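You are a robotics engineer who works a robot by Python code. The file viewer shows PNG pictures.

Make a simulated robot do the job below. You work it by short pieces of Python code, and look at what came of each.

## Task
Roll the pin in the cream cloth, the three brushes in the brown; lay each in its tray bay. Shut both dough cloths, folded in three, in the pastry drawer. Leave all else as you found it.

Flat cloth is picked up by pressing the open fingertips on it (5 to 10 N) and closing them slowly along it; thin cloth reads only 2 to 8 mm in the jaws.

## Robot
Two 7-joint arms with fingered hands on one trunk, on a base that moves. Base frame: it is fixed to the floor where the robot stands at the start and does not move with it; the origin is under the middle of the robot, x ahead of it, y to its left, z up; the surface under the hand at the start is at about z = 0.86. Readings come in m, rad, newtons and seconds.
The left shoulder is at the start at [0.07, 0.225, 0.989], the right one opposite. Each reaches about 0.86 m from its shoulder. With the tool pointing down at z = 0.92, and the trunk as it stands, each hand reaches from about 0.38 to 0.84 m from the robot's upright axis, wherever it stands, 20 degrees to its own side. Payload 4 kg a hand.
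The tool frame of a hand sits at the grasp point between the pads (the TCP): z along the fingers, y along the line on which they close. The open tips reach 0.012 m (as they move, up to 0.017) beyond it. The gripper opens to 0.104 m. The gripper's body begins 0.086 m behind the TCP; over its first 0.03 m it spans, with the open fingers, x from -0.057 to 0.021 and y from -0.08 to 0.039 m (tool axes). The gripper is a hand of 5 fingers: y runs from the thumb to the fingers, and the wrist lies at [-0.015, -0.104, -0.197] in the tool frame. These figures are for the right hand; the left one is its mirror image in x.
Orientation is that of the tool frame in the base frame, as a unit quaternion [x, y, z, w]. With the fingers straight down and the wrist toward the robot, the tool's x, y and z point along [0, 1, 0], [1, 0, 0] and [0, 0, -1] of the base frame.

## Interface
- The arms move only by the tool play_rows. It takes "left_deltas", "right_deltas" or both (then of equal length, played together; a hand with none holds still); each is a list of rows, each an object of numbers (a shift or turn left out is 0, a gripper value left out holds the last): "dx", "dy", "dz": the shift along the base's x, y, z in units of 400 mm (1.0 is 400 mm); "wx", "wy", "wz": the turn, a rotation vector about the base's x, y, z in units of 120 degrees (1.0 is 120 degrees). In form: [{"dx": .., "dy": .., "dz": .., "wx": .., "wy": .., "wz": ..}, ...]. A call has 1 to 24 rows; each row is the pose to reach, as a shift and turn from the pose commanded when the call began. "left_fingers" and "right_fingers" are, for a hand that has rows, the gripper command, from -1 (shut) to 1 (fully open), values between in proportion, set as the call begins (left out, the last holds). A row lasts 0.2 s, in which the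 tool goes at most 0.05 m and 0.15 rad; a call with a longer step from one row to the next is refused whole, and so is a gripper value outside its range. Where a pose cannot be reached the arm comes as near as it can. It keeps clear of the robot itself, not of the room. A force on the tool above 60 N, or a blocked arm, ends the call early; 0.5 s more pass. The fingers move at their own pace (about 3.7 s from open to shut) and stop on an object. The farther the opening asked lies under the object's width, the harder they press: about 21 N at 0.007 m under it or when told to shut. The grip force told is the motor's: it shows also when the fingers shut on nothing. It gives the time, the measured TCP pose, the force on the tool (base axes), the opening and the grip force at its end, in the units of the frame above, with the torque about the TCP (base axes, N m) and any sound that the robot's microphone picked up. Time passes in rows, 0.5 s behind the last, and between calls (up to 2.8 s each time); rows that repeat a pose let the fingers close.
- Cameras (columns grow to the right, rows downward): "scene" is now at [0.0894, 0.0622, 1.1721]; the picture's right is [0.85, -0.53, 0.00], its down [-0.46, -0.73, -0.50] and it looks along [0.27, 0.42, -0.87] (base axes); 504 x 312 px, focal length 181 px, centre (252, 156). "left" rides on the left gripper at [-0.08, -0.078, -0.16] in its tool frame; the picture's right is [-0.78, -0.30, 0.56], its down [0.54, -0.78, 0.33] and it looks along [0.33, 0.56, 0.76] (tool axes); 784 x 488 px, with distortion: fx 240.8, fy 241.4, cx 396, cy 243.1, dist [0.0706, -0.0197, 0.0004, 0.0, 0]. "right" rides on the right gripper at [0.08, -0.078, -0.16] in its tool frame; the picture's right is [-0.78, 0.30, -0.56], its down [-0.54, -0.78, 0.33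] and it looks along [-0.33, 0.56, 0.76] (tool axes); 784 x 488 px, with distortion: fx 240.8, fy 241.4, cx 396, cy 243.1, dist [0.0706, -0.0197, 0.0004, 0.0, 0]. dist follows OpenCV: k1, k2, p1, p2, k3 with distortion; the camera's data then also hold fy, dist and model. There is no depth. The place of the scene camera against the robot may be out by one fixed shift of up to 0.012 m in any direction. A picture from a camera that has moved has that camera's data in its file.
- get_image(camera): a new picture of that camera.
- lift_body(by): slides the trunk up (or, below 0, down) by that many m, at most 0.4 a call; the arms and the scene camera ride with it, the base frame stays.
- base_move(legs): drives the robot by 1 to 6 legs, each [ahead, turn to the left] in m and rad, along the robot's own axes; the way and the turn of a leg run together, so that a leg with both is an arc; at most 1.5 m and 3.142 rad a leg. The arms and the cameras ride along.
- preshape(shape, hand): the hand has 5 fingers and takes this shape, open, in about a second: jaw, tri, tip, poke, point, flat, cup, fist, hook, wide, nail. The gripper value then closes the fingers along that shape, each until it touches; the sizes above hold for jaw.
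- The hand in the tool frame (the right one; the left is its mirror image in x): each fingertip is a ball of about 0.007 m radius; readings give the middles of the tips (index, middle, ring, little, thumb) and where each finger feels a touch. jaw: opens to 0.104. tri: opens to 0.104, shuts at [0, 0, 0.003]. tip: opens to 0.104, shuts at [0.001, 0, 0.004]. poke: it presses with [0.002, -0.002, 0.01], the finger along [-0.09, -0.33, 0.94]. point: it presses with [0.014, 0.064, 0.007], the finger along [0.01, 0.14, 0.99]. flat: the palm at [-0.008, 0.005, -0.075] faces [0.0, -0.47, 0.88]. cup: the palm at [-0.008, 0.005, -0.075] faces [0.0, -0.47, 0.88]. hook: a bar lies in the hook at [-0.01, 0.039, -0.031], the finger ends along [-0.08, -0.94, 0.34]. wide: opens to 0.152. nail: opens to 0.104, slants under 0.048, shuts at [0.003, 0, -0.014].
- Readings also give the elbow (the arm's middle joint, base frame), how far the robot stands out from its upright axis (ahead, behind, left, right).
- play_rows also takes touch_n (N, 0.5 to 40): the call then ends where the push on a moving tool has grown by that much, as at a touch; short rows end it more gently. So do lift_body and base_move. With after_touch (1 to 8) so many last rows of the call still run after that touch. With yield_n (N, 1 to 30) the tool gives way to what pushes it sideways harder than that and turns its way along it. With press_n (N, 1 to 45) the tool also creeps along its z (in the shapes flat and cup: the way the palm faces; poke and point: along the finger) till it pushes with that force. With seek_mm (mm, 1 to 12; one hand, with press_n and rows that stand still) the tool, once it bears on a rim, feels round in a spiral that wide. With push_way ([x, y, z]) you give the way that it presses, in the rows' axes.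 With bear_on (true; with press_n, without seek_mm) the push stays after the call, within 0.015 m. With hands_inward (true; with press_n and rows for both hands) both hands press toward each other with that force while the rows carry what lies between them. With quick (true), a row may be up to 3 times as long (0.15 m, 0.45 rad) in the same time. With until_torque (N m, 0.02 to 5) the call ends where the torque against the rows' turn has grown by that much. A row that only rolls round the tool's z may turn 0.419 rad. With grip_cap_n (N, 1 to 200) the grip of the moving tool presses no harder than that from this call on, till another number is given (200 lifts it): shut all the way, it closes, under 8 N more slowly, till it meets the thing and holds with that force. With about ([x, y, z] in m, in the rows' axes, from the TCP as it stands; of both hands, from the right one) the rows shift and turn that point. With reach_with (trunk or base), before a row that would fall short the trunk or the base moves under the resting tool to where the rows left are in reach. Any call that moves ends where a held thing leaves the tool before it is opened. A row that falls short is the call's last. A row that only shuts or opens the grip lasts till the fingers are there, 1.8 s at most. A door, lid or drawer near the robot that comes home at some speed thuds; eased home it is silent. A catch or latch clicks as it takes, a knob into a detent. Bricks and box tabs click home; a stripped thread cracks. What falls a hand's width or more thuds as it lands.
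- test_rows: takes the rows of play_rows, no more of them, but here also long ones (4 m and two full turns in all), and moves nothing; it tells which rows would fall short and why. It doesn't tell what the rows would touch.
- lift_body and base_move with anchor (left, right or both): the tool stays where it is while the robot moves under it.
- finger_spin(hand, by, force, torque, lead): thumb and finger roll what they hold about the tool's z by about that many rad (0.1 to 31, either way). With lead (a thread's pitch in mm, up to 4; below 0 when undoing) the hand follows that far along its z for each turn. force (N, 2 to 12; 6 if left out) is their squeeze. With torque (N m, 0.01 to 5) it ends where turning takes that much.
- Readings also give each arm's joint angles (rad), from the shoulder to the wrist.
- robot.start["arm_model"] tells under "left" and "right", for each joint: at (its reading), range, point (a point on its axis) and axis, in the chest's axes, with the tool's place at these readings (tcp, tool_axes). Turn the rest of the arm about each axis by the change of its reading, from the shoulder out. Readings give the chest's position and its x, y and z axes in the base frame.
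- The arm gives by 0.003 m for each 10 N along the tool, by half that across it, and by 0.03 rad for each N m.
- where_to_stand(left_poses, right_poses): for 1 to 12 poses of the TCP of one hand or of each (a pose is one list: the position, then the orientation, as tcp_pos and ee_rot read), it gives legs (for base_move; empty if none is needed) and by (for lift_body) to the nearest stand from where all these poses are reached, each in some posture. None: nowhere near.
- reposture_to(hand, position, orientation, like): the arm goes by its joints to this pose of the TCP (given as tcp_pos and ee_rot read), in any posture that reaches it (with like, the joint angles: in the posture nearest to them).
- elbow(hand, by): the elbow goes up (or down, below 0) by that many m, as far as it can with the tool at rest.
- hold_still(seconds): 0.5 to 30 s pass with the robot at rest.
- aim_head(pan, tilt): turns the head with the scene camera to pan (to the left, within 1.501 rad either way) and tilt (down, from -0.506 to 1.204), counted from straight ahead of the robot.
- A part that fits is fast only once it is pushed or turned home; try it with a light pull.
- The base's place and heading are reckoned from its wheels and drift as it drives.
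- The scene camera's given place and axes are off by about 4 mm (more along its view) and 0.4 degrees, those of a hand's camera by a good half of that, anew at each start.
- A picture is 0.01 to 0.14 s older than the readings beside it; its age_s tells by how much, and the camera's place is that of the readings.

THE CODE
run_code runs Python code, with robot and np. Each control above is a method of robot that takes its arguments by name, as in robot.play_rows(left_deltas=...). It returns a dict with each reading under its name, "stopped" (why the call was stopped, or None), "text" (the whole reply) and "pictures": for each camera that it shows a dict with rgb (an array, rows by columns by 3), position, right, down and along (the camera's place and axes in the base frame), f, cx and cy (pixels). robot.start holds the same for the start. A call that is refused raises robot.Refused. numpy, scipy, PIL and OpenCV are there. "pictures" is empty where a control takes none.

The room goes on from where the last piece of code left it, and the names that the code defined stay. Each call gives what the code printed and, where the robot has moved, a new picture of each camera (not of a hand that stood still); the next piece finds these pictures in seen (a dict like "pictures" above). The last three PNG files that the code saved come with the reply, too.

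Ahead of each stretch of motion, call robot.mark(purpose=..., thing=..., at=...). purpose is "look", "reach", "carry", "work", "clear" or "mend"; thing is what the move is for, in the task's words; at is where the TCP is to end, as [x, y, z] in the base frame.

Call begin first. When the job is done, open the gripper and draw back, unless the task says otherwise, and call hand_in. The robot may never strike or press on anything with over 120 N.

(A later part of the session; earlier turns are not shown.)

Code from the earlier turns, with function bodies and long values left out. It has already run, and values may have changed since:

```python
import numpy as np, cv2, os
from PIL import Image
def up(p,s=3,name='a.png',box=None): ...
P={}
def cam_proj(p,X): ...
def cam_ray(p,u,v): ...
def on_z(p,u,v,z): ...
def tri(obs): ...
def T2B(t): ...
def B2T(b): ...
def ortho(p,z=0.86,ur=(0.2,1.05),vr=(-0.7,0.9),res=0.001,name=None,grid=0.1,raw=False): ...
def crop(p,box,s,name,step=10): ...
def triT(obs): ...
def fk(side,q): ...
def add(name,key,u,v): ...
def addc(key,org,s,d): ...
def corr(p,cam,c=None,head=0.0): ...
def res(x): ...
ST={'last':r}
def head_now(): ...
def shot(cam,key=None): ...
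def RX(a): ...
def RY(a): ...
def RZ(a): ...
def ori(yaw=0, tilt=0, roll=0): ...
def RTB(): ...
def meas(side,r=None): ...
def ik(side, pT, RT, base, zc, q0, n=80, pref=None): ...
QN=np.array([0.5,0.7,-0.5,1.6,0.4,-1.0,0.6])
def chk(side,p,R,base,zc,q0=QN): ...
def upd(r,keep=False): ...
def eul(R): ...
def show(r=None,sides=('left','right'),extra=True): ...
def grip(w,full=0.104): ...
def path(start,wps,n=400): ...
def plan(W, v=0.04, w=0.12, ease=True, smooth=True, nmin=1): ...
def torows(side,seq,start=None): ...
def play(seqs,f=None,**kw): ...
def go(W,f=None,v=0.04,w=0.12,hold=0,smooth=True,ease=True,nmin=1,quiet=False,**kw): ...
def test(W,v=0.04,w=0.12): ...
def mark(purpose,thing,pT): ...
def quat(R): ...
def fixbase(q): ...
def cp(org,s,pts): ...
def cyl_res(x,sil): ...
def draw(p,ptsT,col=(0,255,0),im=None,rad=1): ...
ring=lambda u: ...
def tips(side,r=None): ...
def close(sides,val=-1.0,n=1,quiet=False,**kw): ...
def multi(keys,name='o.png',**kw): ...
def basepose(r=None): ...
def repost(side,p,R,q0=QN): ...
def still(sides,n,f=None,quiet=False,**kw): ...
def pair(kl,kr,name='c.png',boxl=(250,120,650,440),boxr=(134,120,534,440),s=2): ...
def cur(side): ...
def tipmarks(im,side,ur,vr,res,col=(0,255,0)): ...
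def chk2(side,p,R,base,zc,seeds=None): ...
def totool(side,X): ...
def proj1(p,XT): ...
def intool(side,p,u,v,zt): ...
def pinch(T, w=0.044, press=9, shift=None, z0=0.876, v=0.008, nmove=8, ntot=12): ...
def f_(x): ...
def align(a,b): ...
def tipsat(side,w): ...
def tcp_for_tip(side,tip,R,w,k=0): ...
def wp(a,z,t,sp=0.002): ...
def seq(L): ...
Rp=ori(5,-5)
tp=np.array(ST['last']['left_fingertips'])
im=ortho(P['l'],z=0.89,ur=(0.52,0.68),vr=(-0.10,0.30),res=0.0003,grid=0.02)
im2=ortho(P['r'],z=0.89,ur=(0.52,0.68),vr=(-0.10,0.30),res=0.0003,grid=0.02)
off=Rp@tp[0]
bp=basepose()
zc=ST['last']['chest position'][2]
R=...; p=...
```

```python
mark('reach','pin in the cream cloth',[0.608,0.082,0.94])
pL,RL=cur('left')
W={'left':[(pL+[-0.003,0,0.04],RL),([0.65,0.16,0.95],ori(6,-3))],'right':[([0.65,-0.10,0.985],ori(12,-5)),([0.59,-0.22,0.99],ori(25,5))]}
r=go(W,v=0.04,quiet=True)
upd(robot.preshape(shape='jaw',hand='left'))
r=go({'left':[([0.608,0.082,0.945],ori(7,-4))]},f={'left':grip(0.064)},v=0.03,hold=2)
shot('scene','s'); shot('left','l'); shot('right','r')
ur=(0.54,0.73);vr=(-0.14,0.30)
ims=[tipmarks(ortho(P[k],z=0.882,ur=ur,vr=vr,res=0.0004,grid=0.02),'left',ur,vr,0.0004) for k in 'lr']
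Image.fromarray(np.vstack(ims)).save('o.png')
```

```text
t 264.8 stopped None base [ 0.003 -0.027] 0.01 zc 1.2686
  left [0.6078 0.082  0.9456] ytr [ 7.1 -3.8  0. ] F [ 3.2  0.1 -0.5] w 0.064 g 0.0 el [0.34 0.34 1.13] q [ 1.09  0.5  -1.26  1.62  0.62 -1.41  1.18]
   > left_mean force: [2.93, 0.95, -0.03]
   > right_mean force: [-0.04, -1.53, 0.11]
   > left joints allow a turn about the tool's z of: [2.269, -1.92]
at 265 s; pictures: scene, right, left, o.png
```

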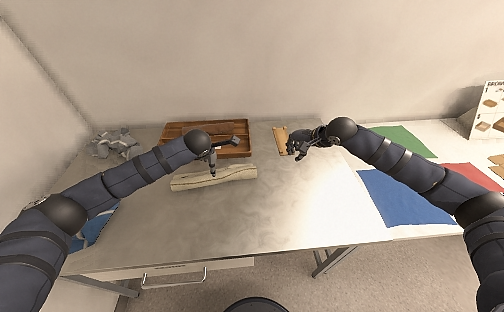

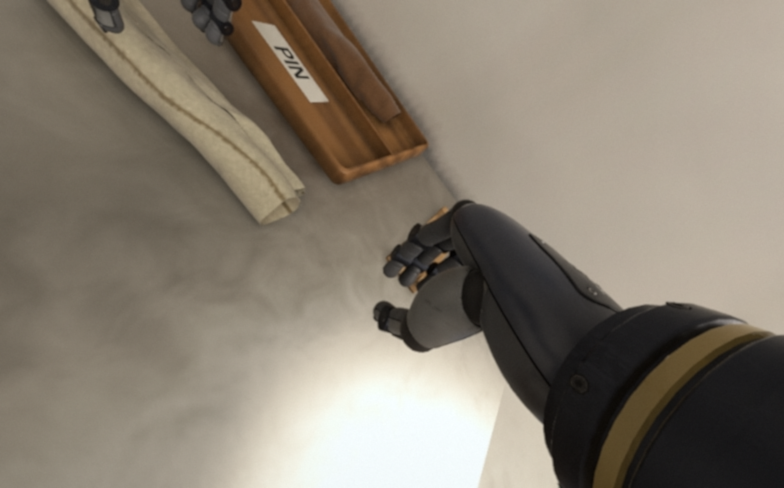

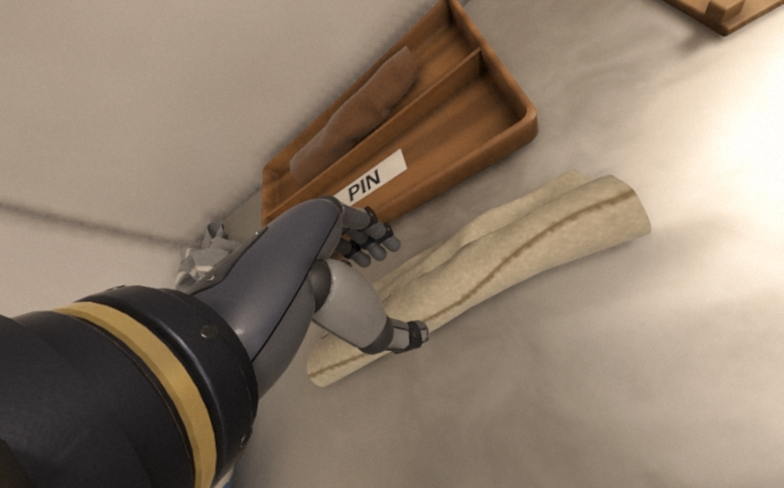

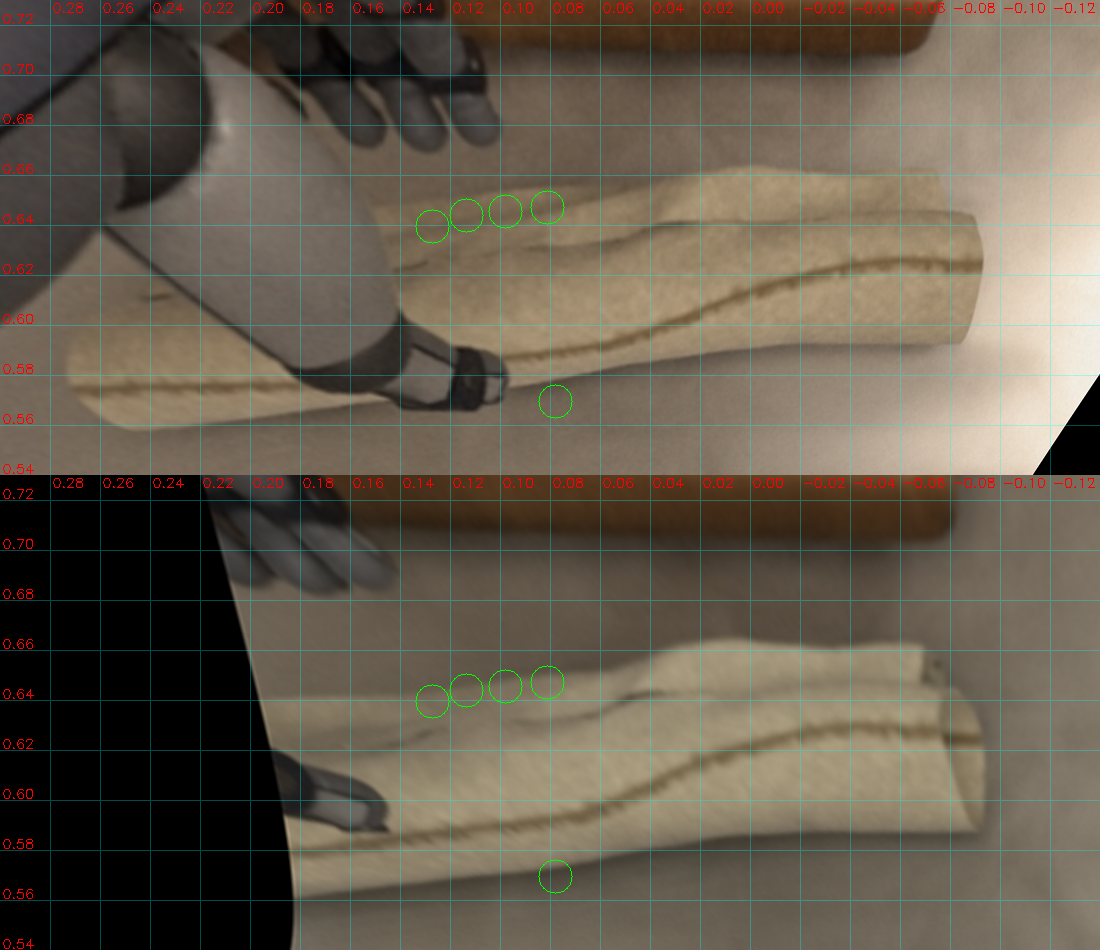

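```python
mark('reach','pin in the cream cloth',[0.598,0.083,0.8755])
r=go({'left':[([0.598,0.083,0.915],ori(8,-3)),([0.598,0.083,0.8755],ori(8,-2))]},f={'left':grip(0.058)},v=0.015,quiet=True)
r=close(('left',))
```

```text
t 269.3 stopped None base [ 0.003 -0.027] 0.01 zc 1.2679
  left [0.5975 0.0833 0.8761] ytr [ 7.7 -2.1 -0.1] F [ 1.1 -0.2  3.5] w 0.0285 g 20.8 el [0.33 0.34 1.1 ] q [ 0.98  0.49 -1.33  1.58  0.48 -1.29  1.26]
   > left_mean force: [1.56, 0.12, 3.01]
   > left_touch: [-, -, -, -, [-0.0003, -0.0288, -0.0012]]
   > right_mean force: [0.02, -1.45, -0.02]
   > left joints allow a turn about the tool's z of: [2.269, -1.92]
at 269 s; pictures: scene, left
```

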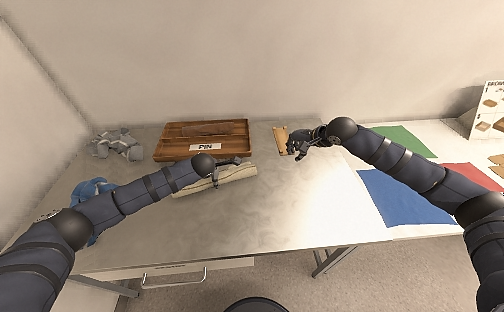

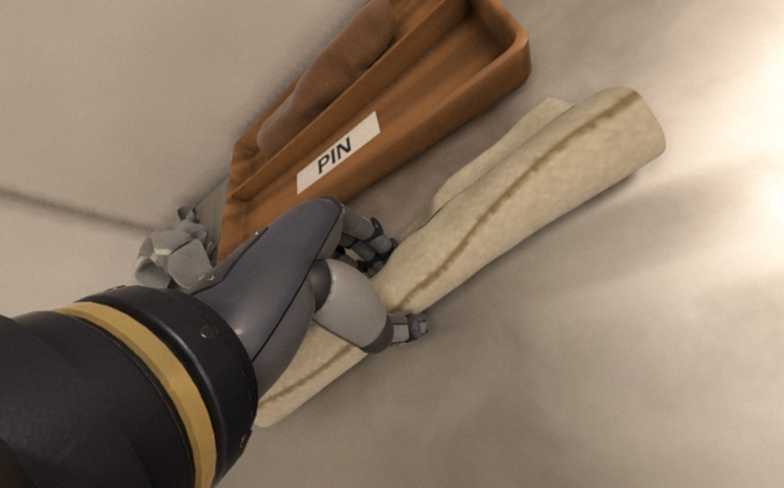

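```python
mark('carry','pin in the cream cloth',[0.81,0.132,0.885])
r=go({'left':[([0.598,0.085,0.91],ori(7,-2)),([0.62,0.11,0.975],ori(2,-6))]},v=0.02,hold=2)
shot('scene','s'); shot('left','l'); shot('right','r')
crop(P['r'],(0,0,400,300),4,'a.png',20)
```

```text
t 271.2 stopped None base [ 0.003 -0.027] 0.01 zc 1.2683
  left [0.6205 0.1101 0.9742] ytr [ 2.1 -6.1 -0. ] F [ 1.5 -1.1 -3.2] w 0.0242 g 20.9 el [0.34 0.36 1.16] q [ 1.16  0.56 -1.24  1.59  0.77 -1.37  1.  ]
   > left_mean force: [1.26, -0.22, -3.52]
   > left_touch: [-, -, -, [0.0415, 0.0044, -0.0106], [-0.003, -0.0292, 0.0007]]
   > right_mean force: [-0.54, -1.13, 0.03]
   > left joints allow a turn about the tool's z of: [2.094, -1.92]
at 272 s; pictures: scene, left, a.png
```

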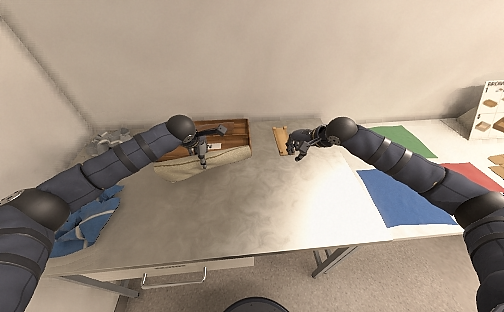

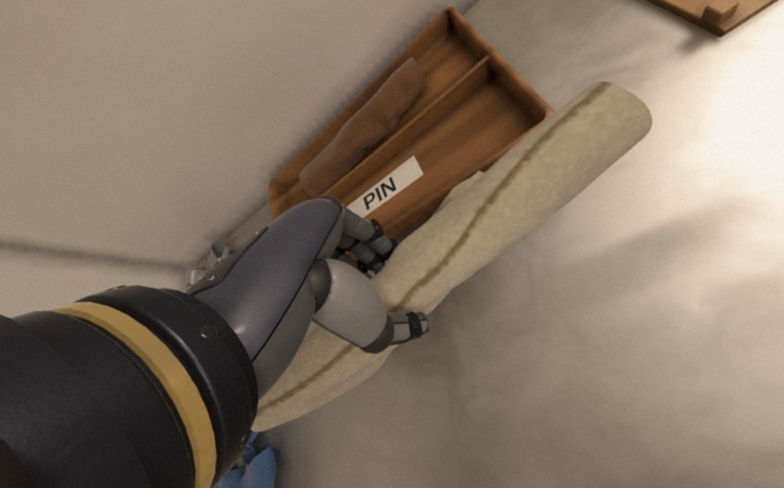

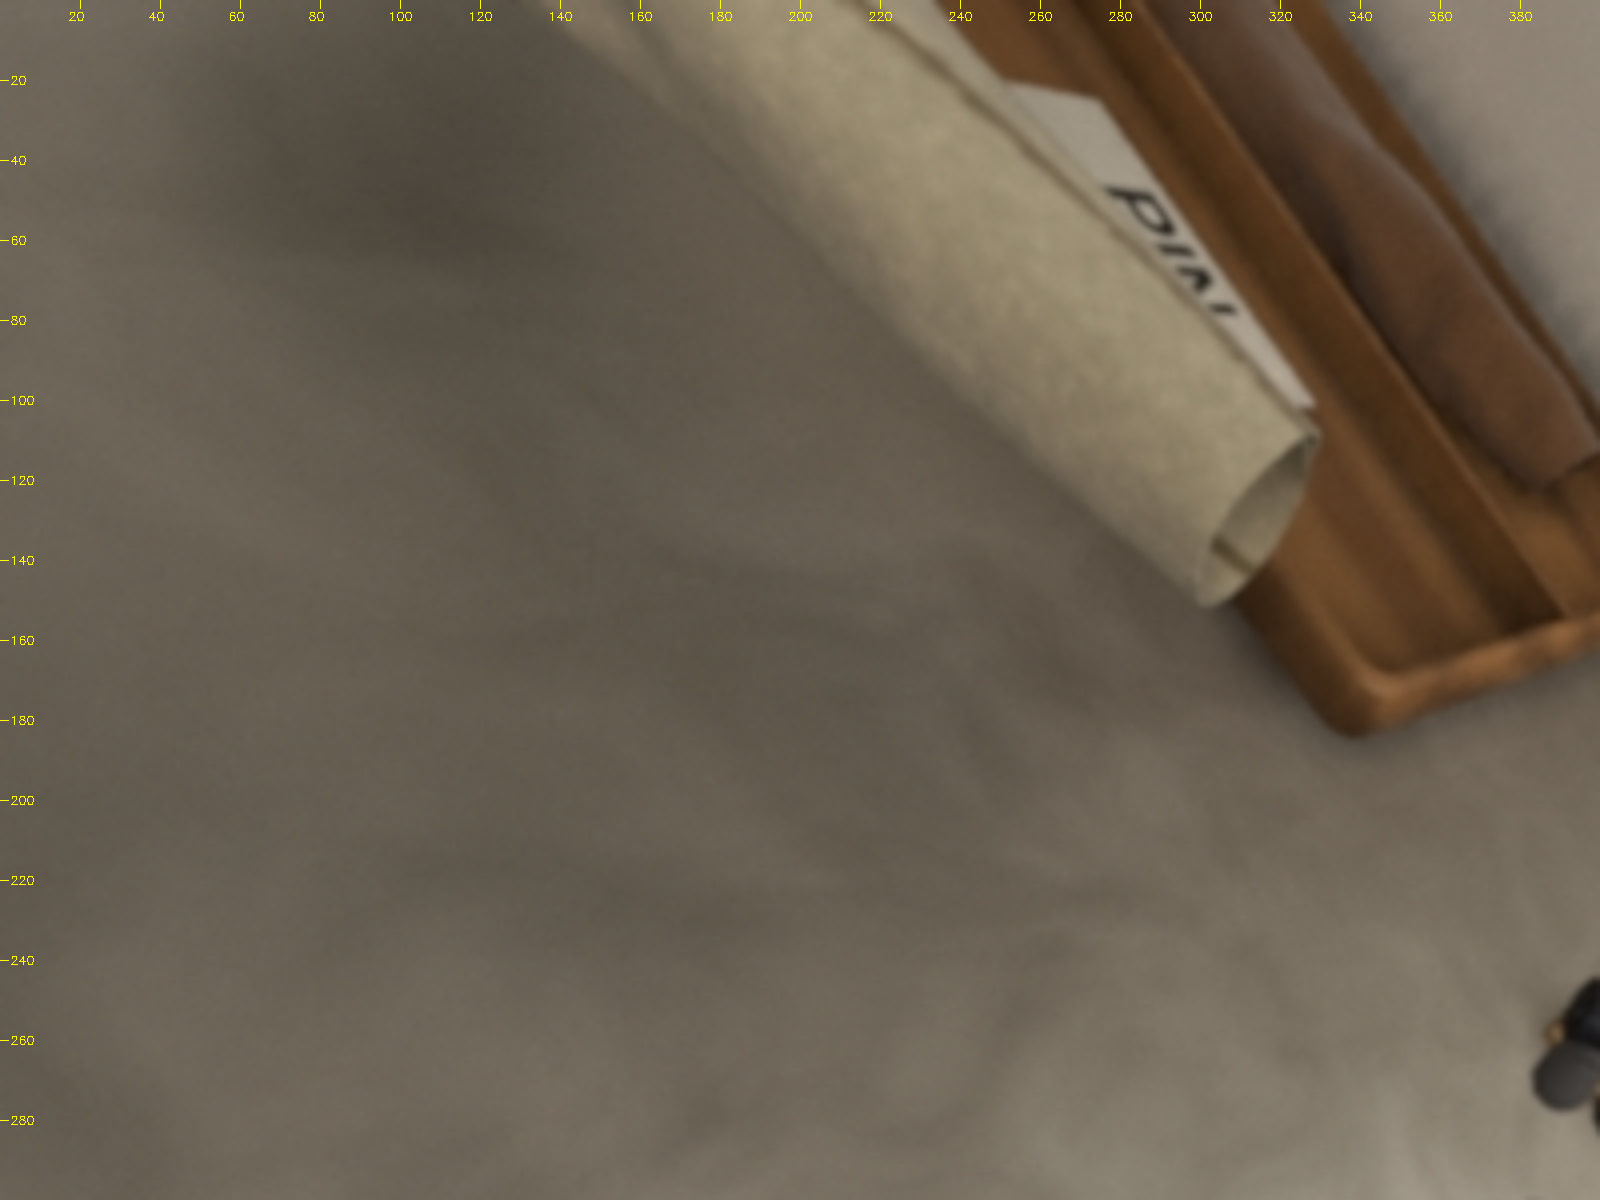

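```python
crop(P['s'],(140,110,270,195),11,'a.png',10)
crop(P['l'],(230,60,680,450),3.4,'b.png',20)
print(triT([(P['r'],312,128),(P['l'],632,102),(P['s'],250,151)]))
ur=(0.54,0.73);vr=(-0.14,0.34)
ims=[tipmarks(ortho(P[k],z=0.985,ur=ur,vr=vr,res=0.0004,grid=0.02),'left',ur,vr,0.0004) for k in 'slr']
Image.fromarray(np.vstack(ims)).save('o.png')
```

```text
(array([ 0.6413, -0.0631,  0.9812]), array([2.9, 9.1, 0.5]))
at 272 s; pictures: a.png, b.png, o.png
```

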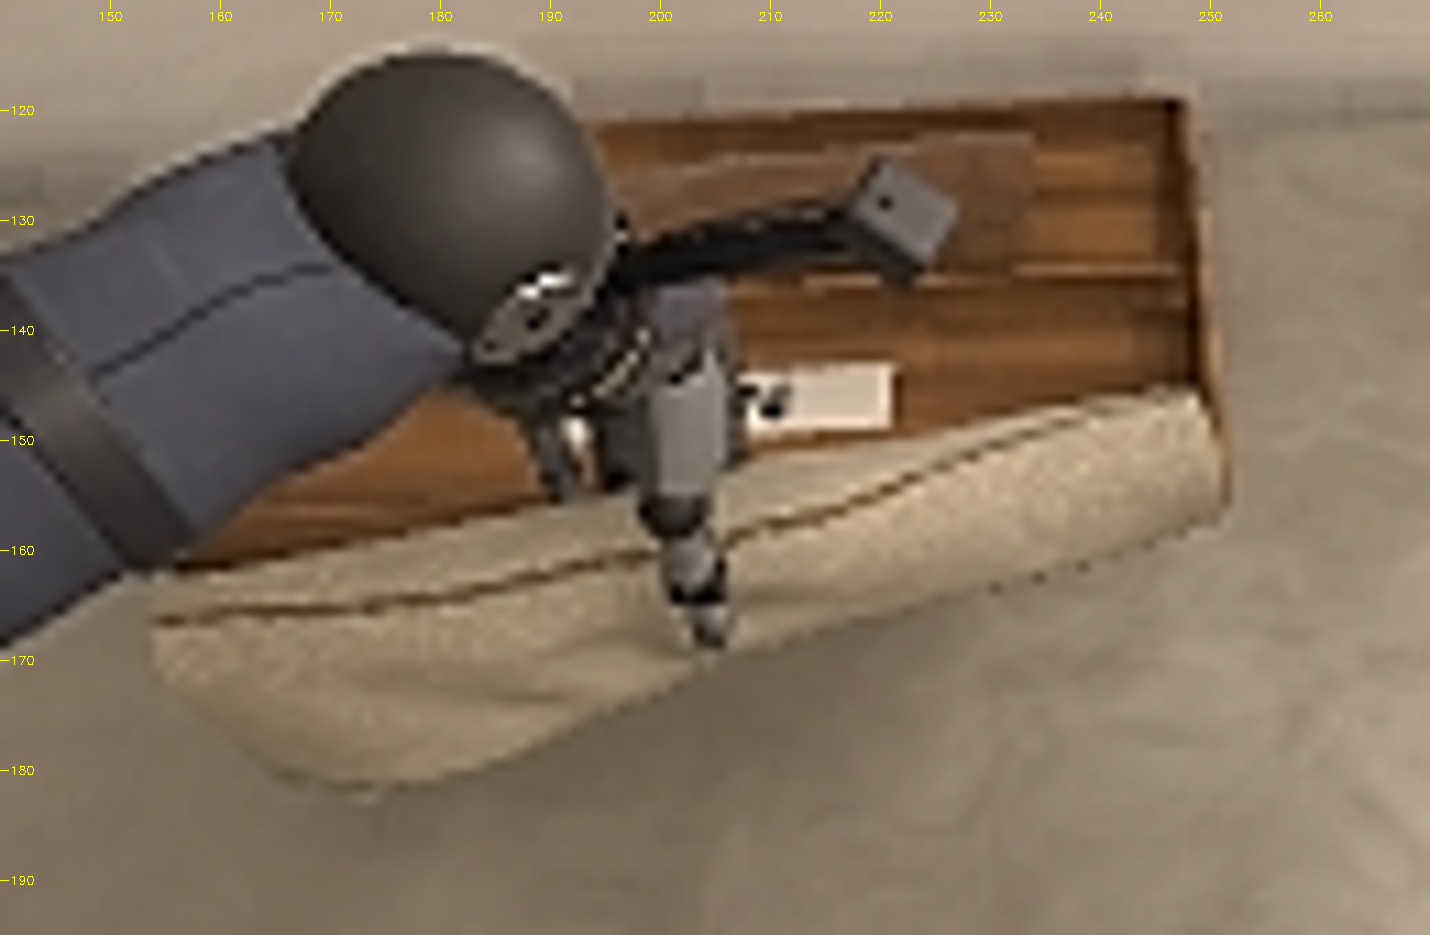

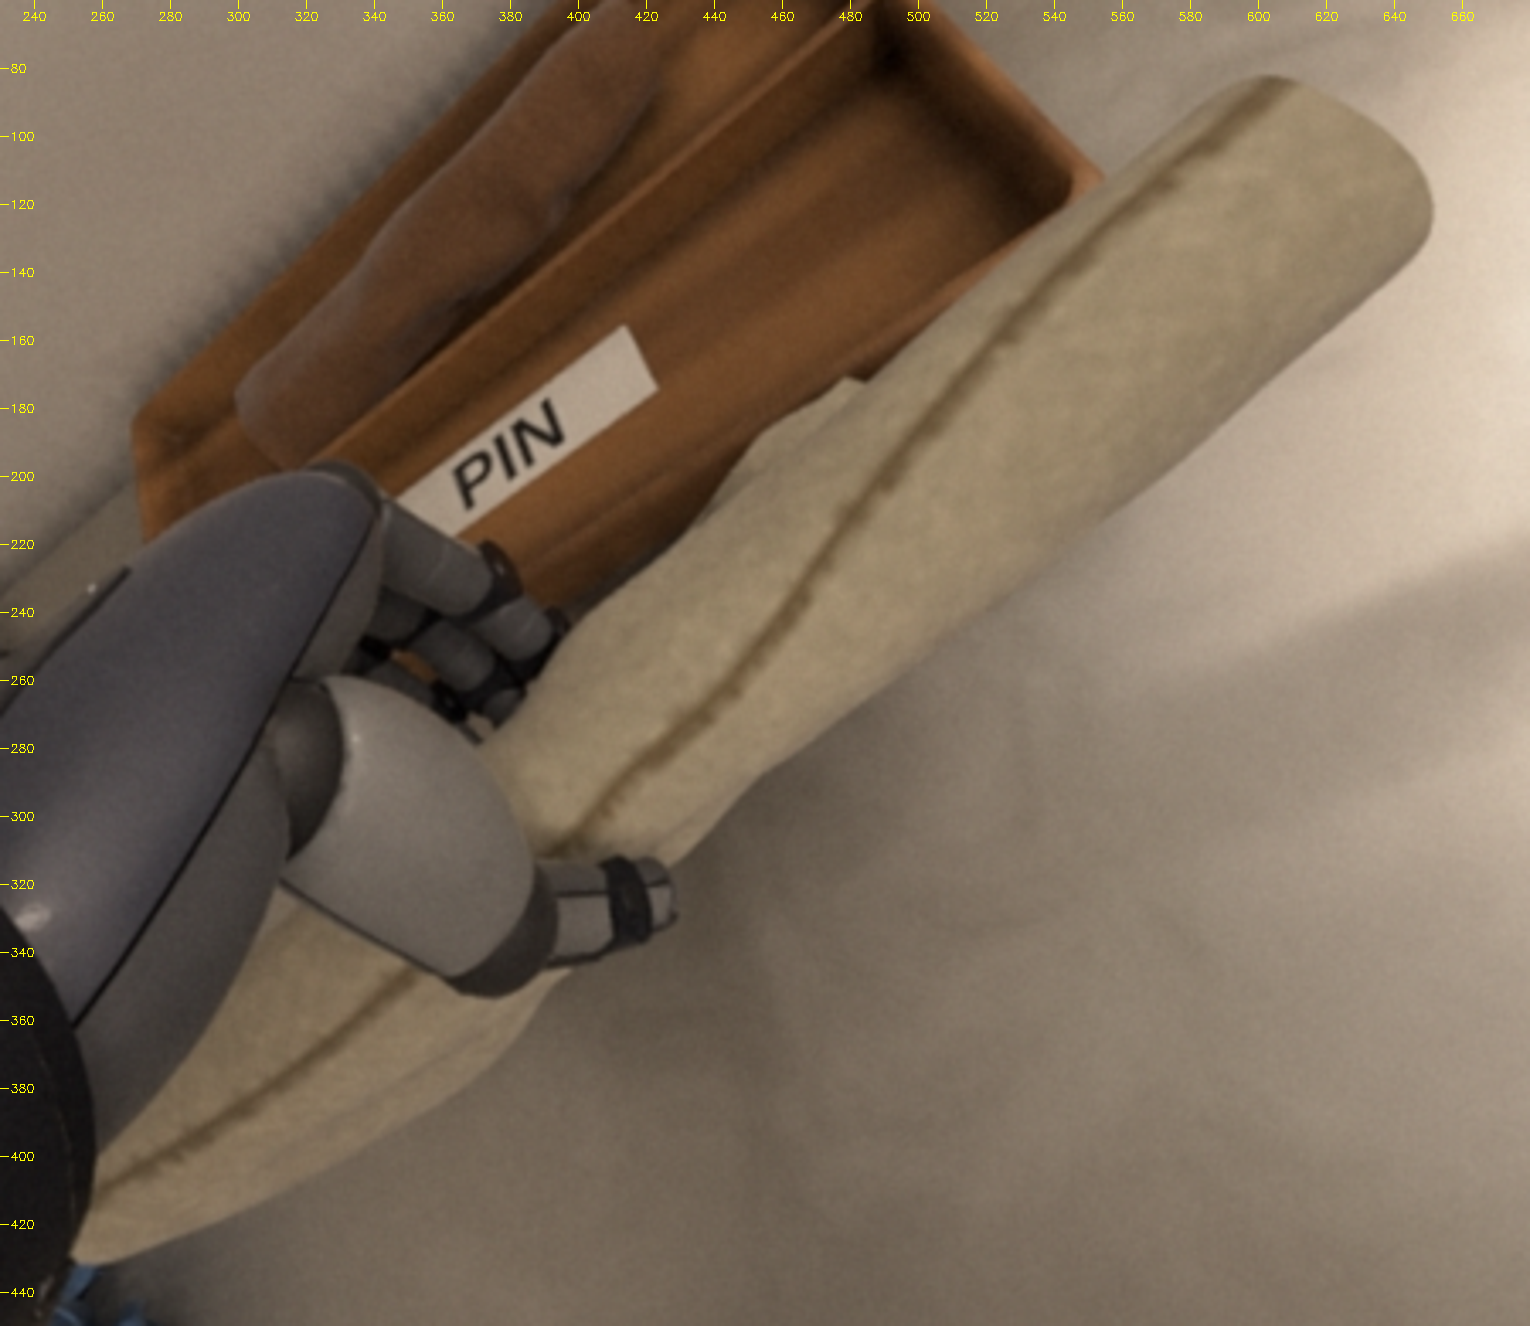

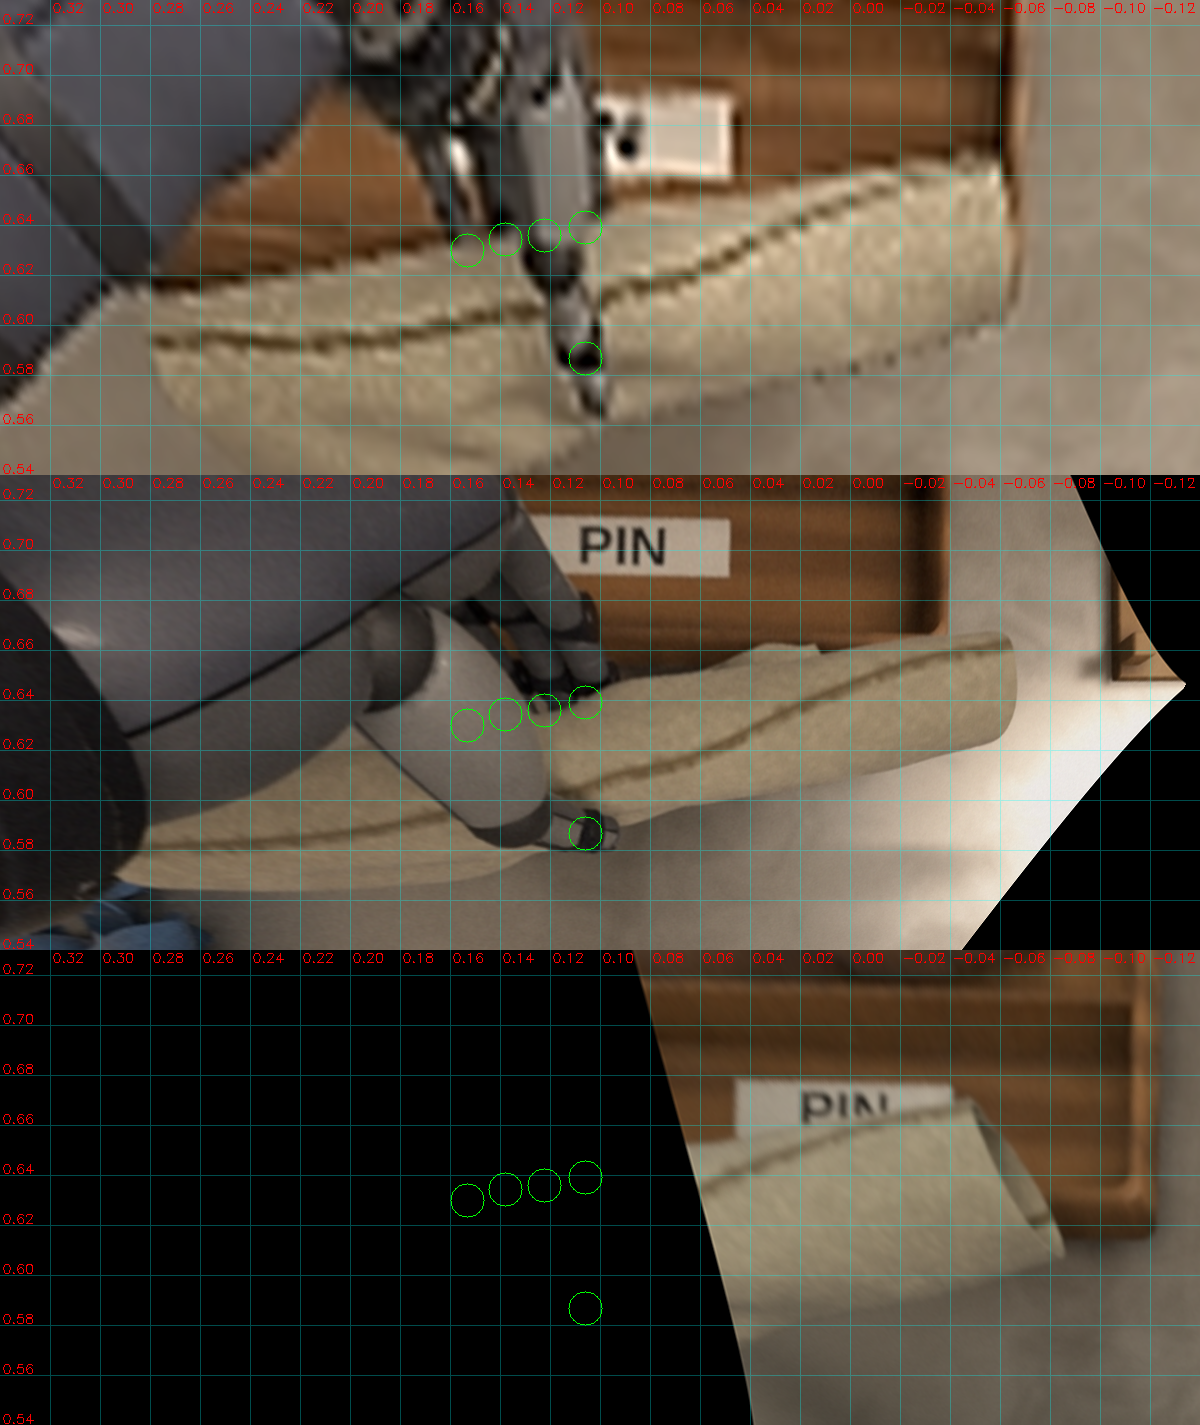

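```python
bp=basepose(); zc=ST['last']['chest position'][2]
for p,R in [([0.56,-0.16,0.93],ori(50,50)),([0.55,-0.12,0.93],ori(45,55)),([0.58,-0.18,0.92],ori(60,55)),([0.52,-0.10,0.93],ori(40,60))]:
    p=np.array(p); sc,q,ep,er,el,m=chk2('right',p,R,bp,zc,seeds=[np.array(ST['last']['right_joint angles'])])
    cam=p+R@np.array([0.08,-0.078,-0.16]); al=R@np.array([-0.33,0.56,0.76]); rt=R@np.array([-0.78,0.30,-0.56]); dn=R@np.array([-0.54,-0.78,0.33])
    px=[(np.array([(np.array(X)-cam)@rt,(np.array(X)-cam)@dn])/((np.array(X)-cam)@al)*241+[396,243]).round() for X in ([0.59,0.28,0.93],[0.64,-0.06,0.95])]
    print(p,q.round(2),round(ep,3),'el',el.round(2),'m',round(m,2),'cam',cam.round(2),'wrist',(p+R@np.array([-0.015,-0.104,-0.197])).round(2),px)
```

```text
[ 0.56 -0.16  0.93] [ 0.63  0.95 -1.22  1.63  0.54  0.38  0.43] 0.0 el [ 0.21 -0.51  1.1 ] m 0.88 cam [ 0.39 -0.24  0.97] wrist [ 0.43 -0.34  0.98] [array([237., 137.]), array([377., 232.])]
[ 0.55 -0.12  0.93] [ 0.29  0.76 -0.82  1.69  0.32  0.25  0.41] 0.0 el [ 0.16 -0.47  1.03] m 0.82 cam [ 0.37 -0.19  0.96] wrist [ 0.4  -0.29  0.96] [array([221., 148.]), array([391., 252.])]
[ 0.58 -0.18  0.92] [ 0.75  0.86 -1.32  1.3   0.27  0.76  0.74] 0.0 el [ 0.24 -0.49  1.1 ] m 1.22 cam [ 0.42 -0.29  0.95] wrist [ 0.48 -0.38  0.95] [array([258., 164.]), array([372., 229.])]
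[ 0.52 -0.1   0.93] [ 0.01  0.55 -0.54  1.77 -0.08  0.24  0.55] 0.0 el [ 0.1  -0.41  0.98] m 0.74 cam [ 0.33 -0.15  0.94] wrist [ 0.36 -0.25  0.94] [array([213., 163.]), array([399., 267.])]
at 272 s; pictures: none, as the robot has not moved
```

```python
mark('look','pin in the cream cloth',[0.55,-0.16,0.935])
r=go({'right':[([0.55,-0.16,0.935],ori(48,50))]},v=0.04,w=0.14,hold=1)
shot('right','r'); crop(P['r'],(160,60,440,290),5,'a.png',20)
```

```text
t 273.8 stopped None base [ 0.003 -0.027] 0.01 zc 1.2683
  right [ 0.5501 -0.1603  0.9348] ytr [47.9 50.2 -0.2] F [-1.2  0.9 -0.5] w 0.0203 g 0.0 el [ 0.2  -0.51  1.11] q [ 0.59  0.99 -1.2   1.71  0.74  0.34  0.22]
   > left_touch: [-, -, -, [0.042, 0.0051, -0.0099], [-0.002, -0.0289, -0.0008]]
   > right joints allow a turn about the tool's z of: [1.047, -4.363]
at 274 s; pictures: scene, right, a.png
```

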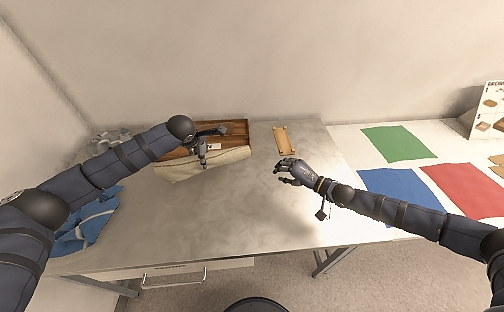

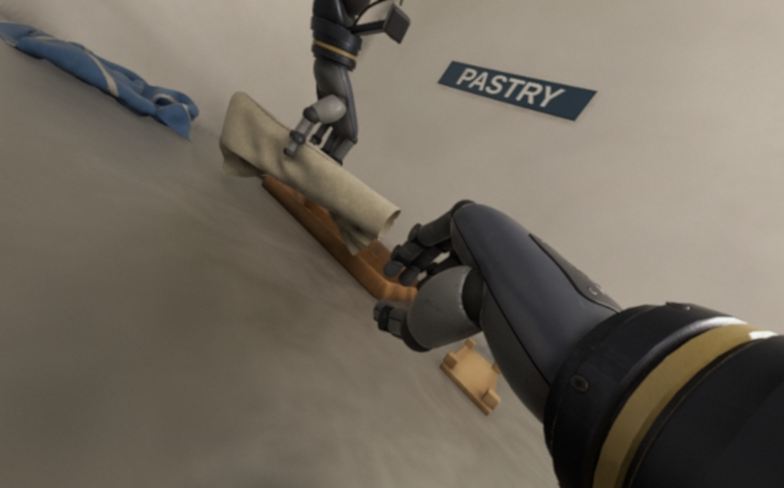

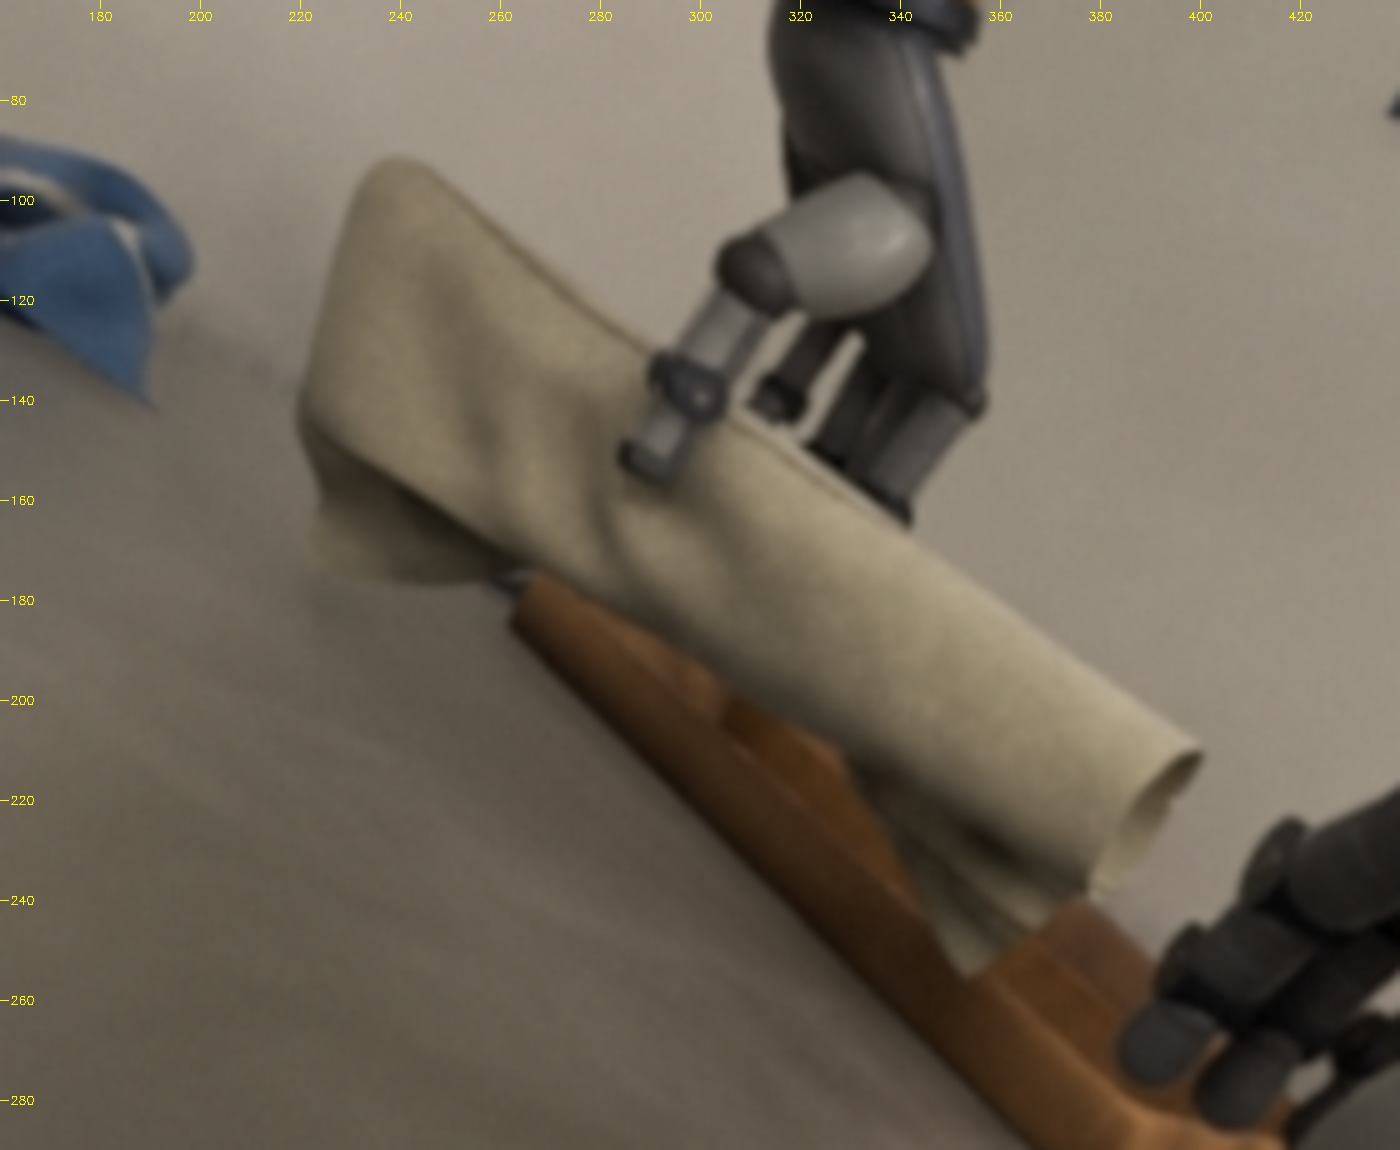

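```python
def on_v(p,a,b,v):
    c=B2T(np.array(p['position'])); X=B2T(on_z(p,a,b,0.5)); d=X-c
    if d[1]*(v-c[1])<0: d=-d
    return (c+d*(v-c[1])/d[1]).round(3)
print([on_v(P['r'],a,b,0.28) for a,b in [(240,91),(221,143),(222,173)]],[on_v(P['r'],a,b,-0.06) for a,b in [(400,210),(378,238),(354,256)]])
mark('mend','pin in the cream cloth',[0.55,0.09,0.877])
W={'left':[([0.53,0.10,0.985],ori(-4,-6)),([0.445,0.09,0.98],ori(-7,-6)),([0.475,0.09,0.935],ori(-7,-6)),([0.52,0.09,0.905],ori(-7,-5))]}
test(W,v=0.025)
r=go(W,v=0.025,hold=1)
shot('right','r'); shot('scene','s'); crop(P['r'],(60,60,440,330),4,'a.png',20); crop(P['s'],(130,140,280,240),9,'b.png',10)
```

```text
[array([0.571, 0.28 , 1.007]), array([0.587, 0.28 , 0.916]), array([0.612, 0.28 , 0.869])] [array([ 0.649, -0.06 ,  0.998]), array([ 0.644, -0.06 ,  0.95 ]), array([ 0.623, -0.06 ,  0.916])]
TEST 13 every row is in reach
left fingertips at the last pose, as now bent (base frame): [[0.482, 0.252, 0.898], [0.475, 0.268, 0.899], [0.47, 0.283, 0.904], [0.464, 0.297, 0.916], [0.43, 0.243, 0.905]]
t 277.0 stopped None base [ 0.003 -0.027] 0.01 zc 1.2687
  left [0.52   0.0903 0.9048] ytr [-7.  -5.   0.2] F [ 2.4 -2.1 -2.7] w 0.0242 g 21.2 el [0.3  0.39 1.12] q [ 0.98  0.68 -1.35  1.91  0.59 -1.3   1.12]
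   > left_touch: [-, -, -, [0.0422, 0.0049, -0.0105], [-0.0023, -0.0293, -0.002]]
   > left joints allow a turn about the tool's z of: [3.665, -2.094]
at 277 s; pictures: scene, left, a.png, b.png
```

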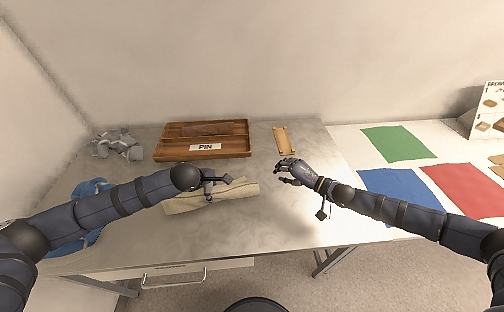

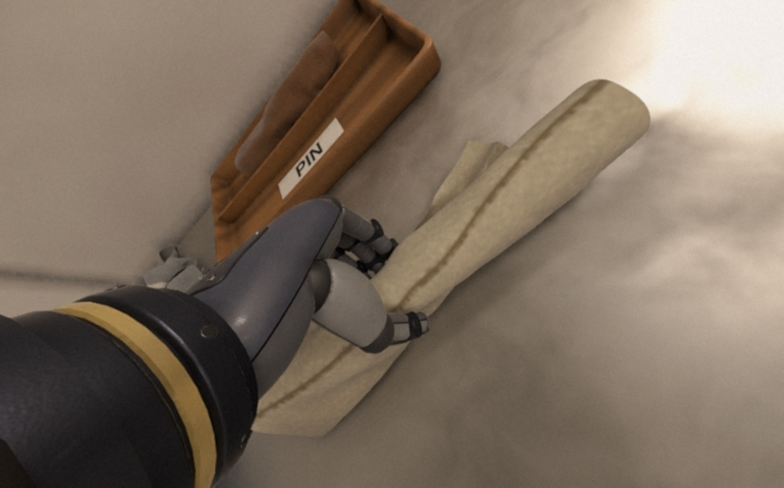

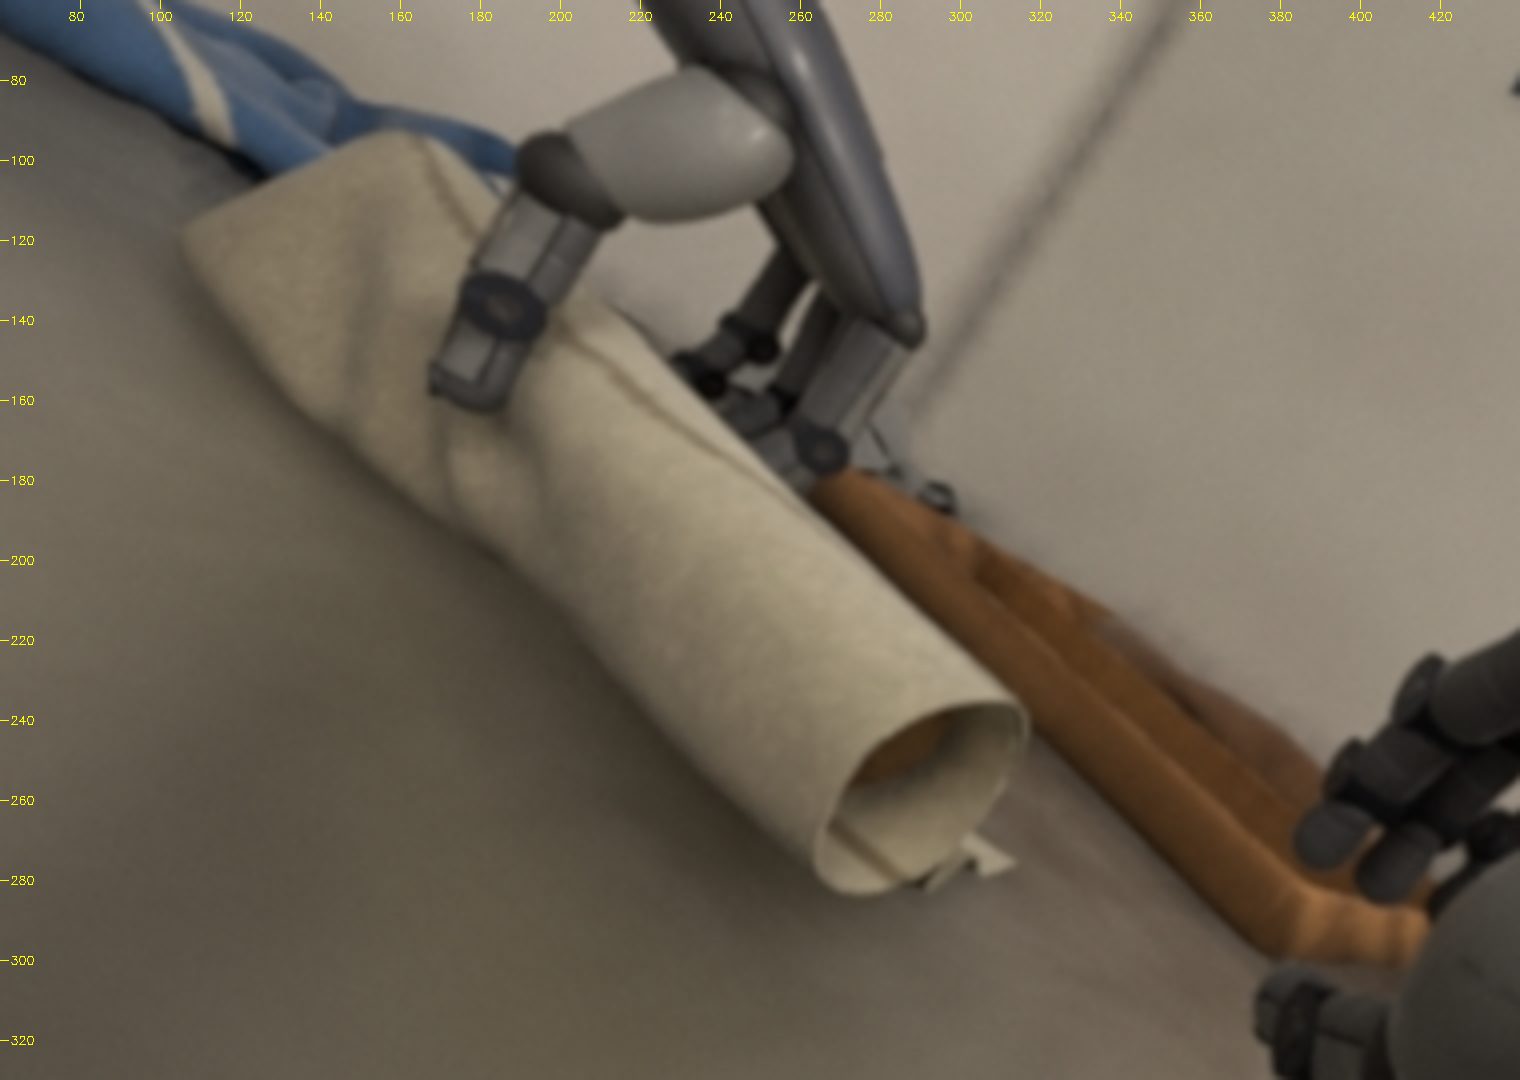

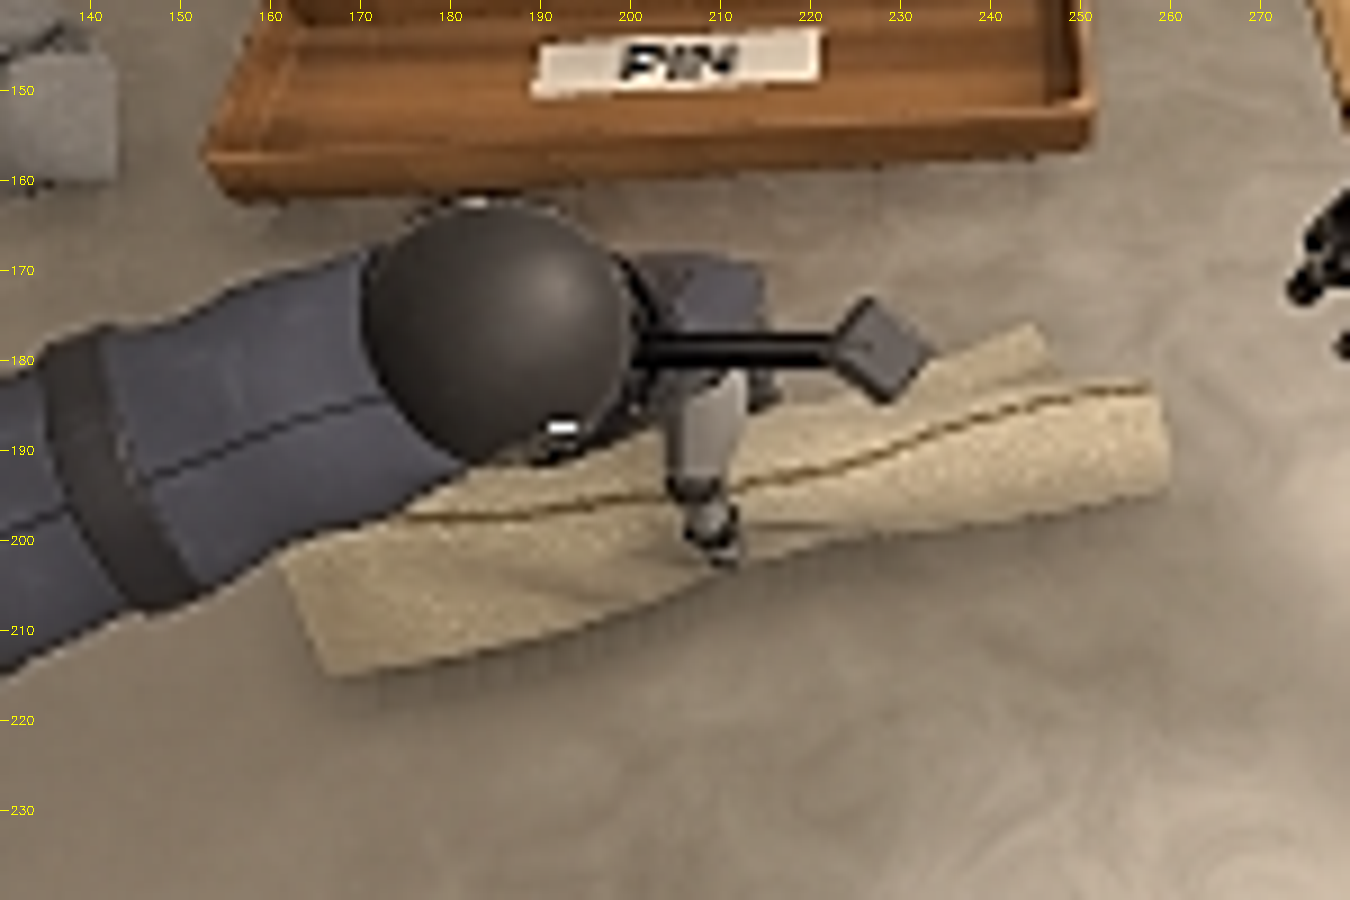

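```python
bp=basepose(); zc=ST['last']['chest position'][2]; q0=np.array(ST['last']['left_joint angles'])
for p,R in [([0.44,0.09,0.985],ori(-7,-35)),([0.44,0.09,0.985],ori(-7,-50)),([0.44,0.09,0.985],ori(-7,-65)),([0.48,0.09,0.93],ori(-7,-50)),([0.52,0.09,0.905],ori(-7,-40))]:
    sc,q,ep,er,el,m=chk2('left',np.array(p),R,bp,zc,seeds=[q0]); print(p,eul(R).round(),q.round(2),round(ep,3),round(er,3),'el',el.round(2),'m',round(m,2))
W={'left':[([0.50,0.09,0.96],ori(-7,-20)),([0.44,0.09,0.985],ori(-7,-55))]}
test(W)
```

```text
[0.44, 0.09, 0.985] [ -7. -35.  -0.] [ 1.37  0.64 -1.52  1.86  1.37 -1.53  1.08] 0.0 0.0 el [0.34 0.38 1.22] m 0.47
[0.44, 0.09, 0.985] [ -7. -50.  -0.] [ 1.39  0.54 -1.56  1.61  1.6  -1.63  0.94] 0.0 0.0 el [0.36 0.35 1.22] m 0.37
[0.44, 0.09, 0.985] [ -7. -65.  -0.] [ 1.37  0.42 -1.58  1.33  1.76 -1.79  0.8 ] 0.0 0.0 el [0.37 0.32 1.21] m 0.22
[0.48, 0.09, 0.93] [ -7. -50.  -0.] [ 1.26  0.45 -1.5   1.36  1.47 -1.61  0.78] 0.0 0.0 el [0.36 0.33 1.18] m 0.39
[0.52, 0.09, 0.905] [ -7. -40.  -0.] [ 1.2   0.44 -1.43  1.33  1.28 -1.51  0.75] 0.0 0.0 el [0.36 0.32 1.16] m 0.49
TEST 9 every row is in reach
left fingertips at the last pose, as now bent (base frame): [[0.395, 0.223, 0.967], [0.389, 0.24, 0.969], [0.389, 0.256, 0.974], [0.393, 0.272, 0.984], [0.366, 0.219, 1.011]]
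at 277 s; pictures: scene
```

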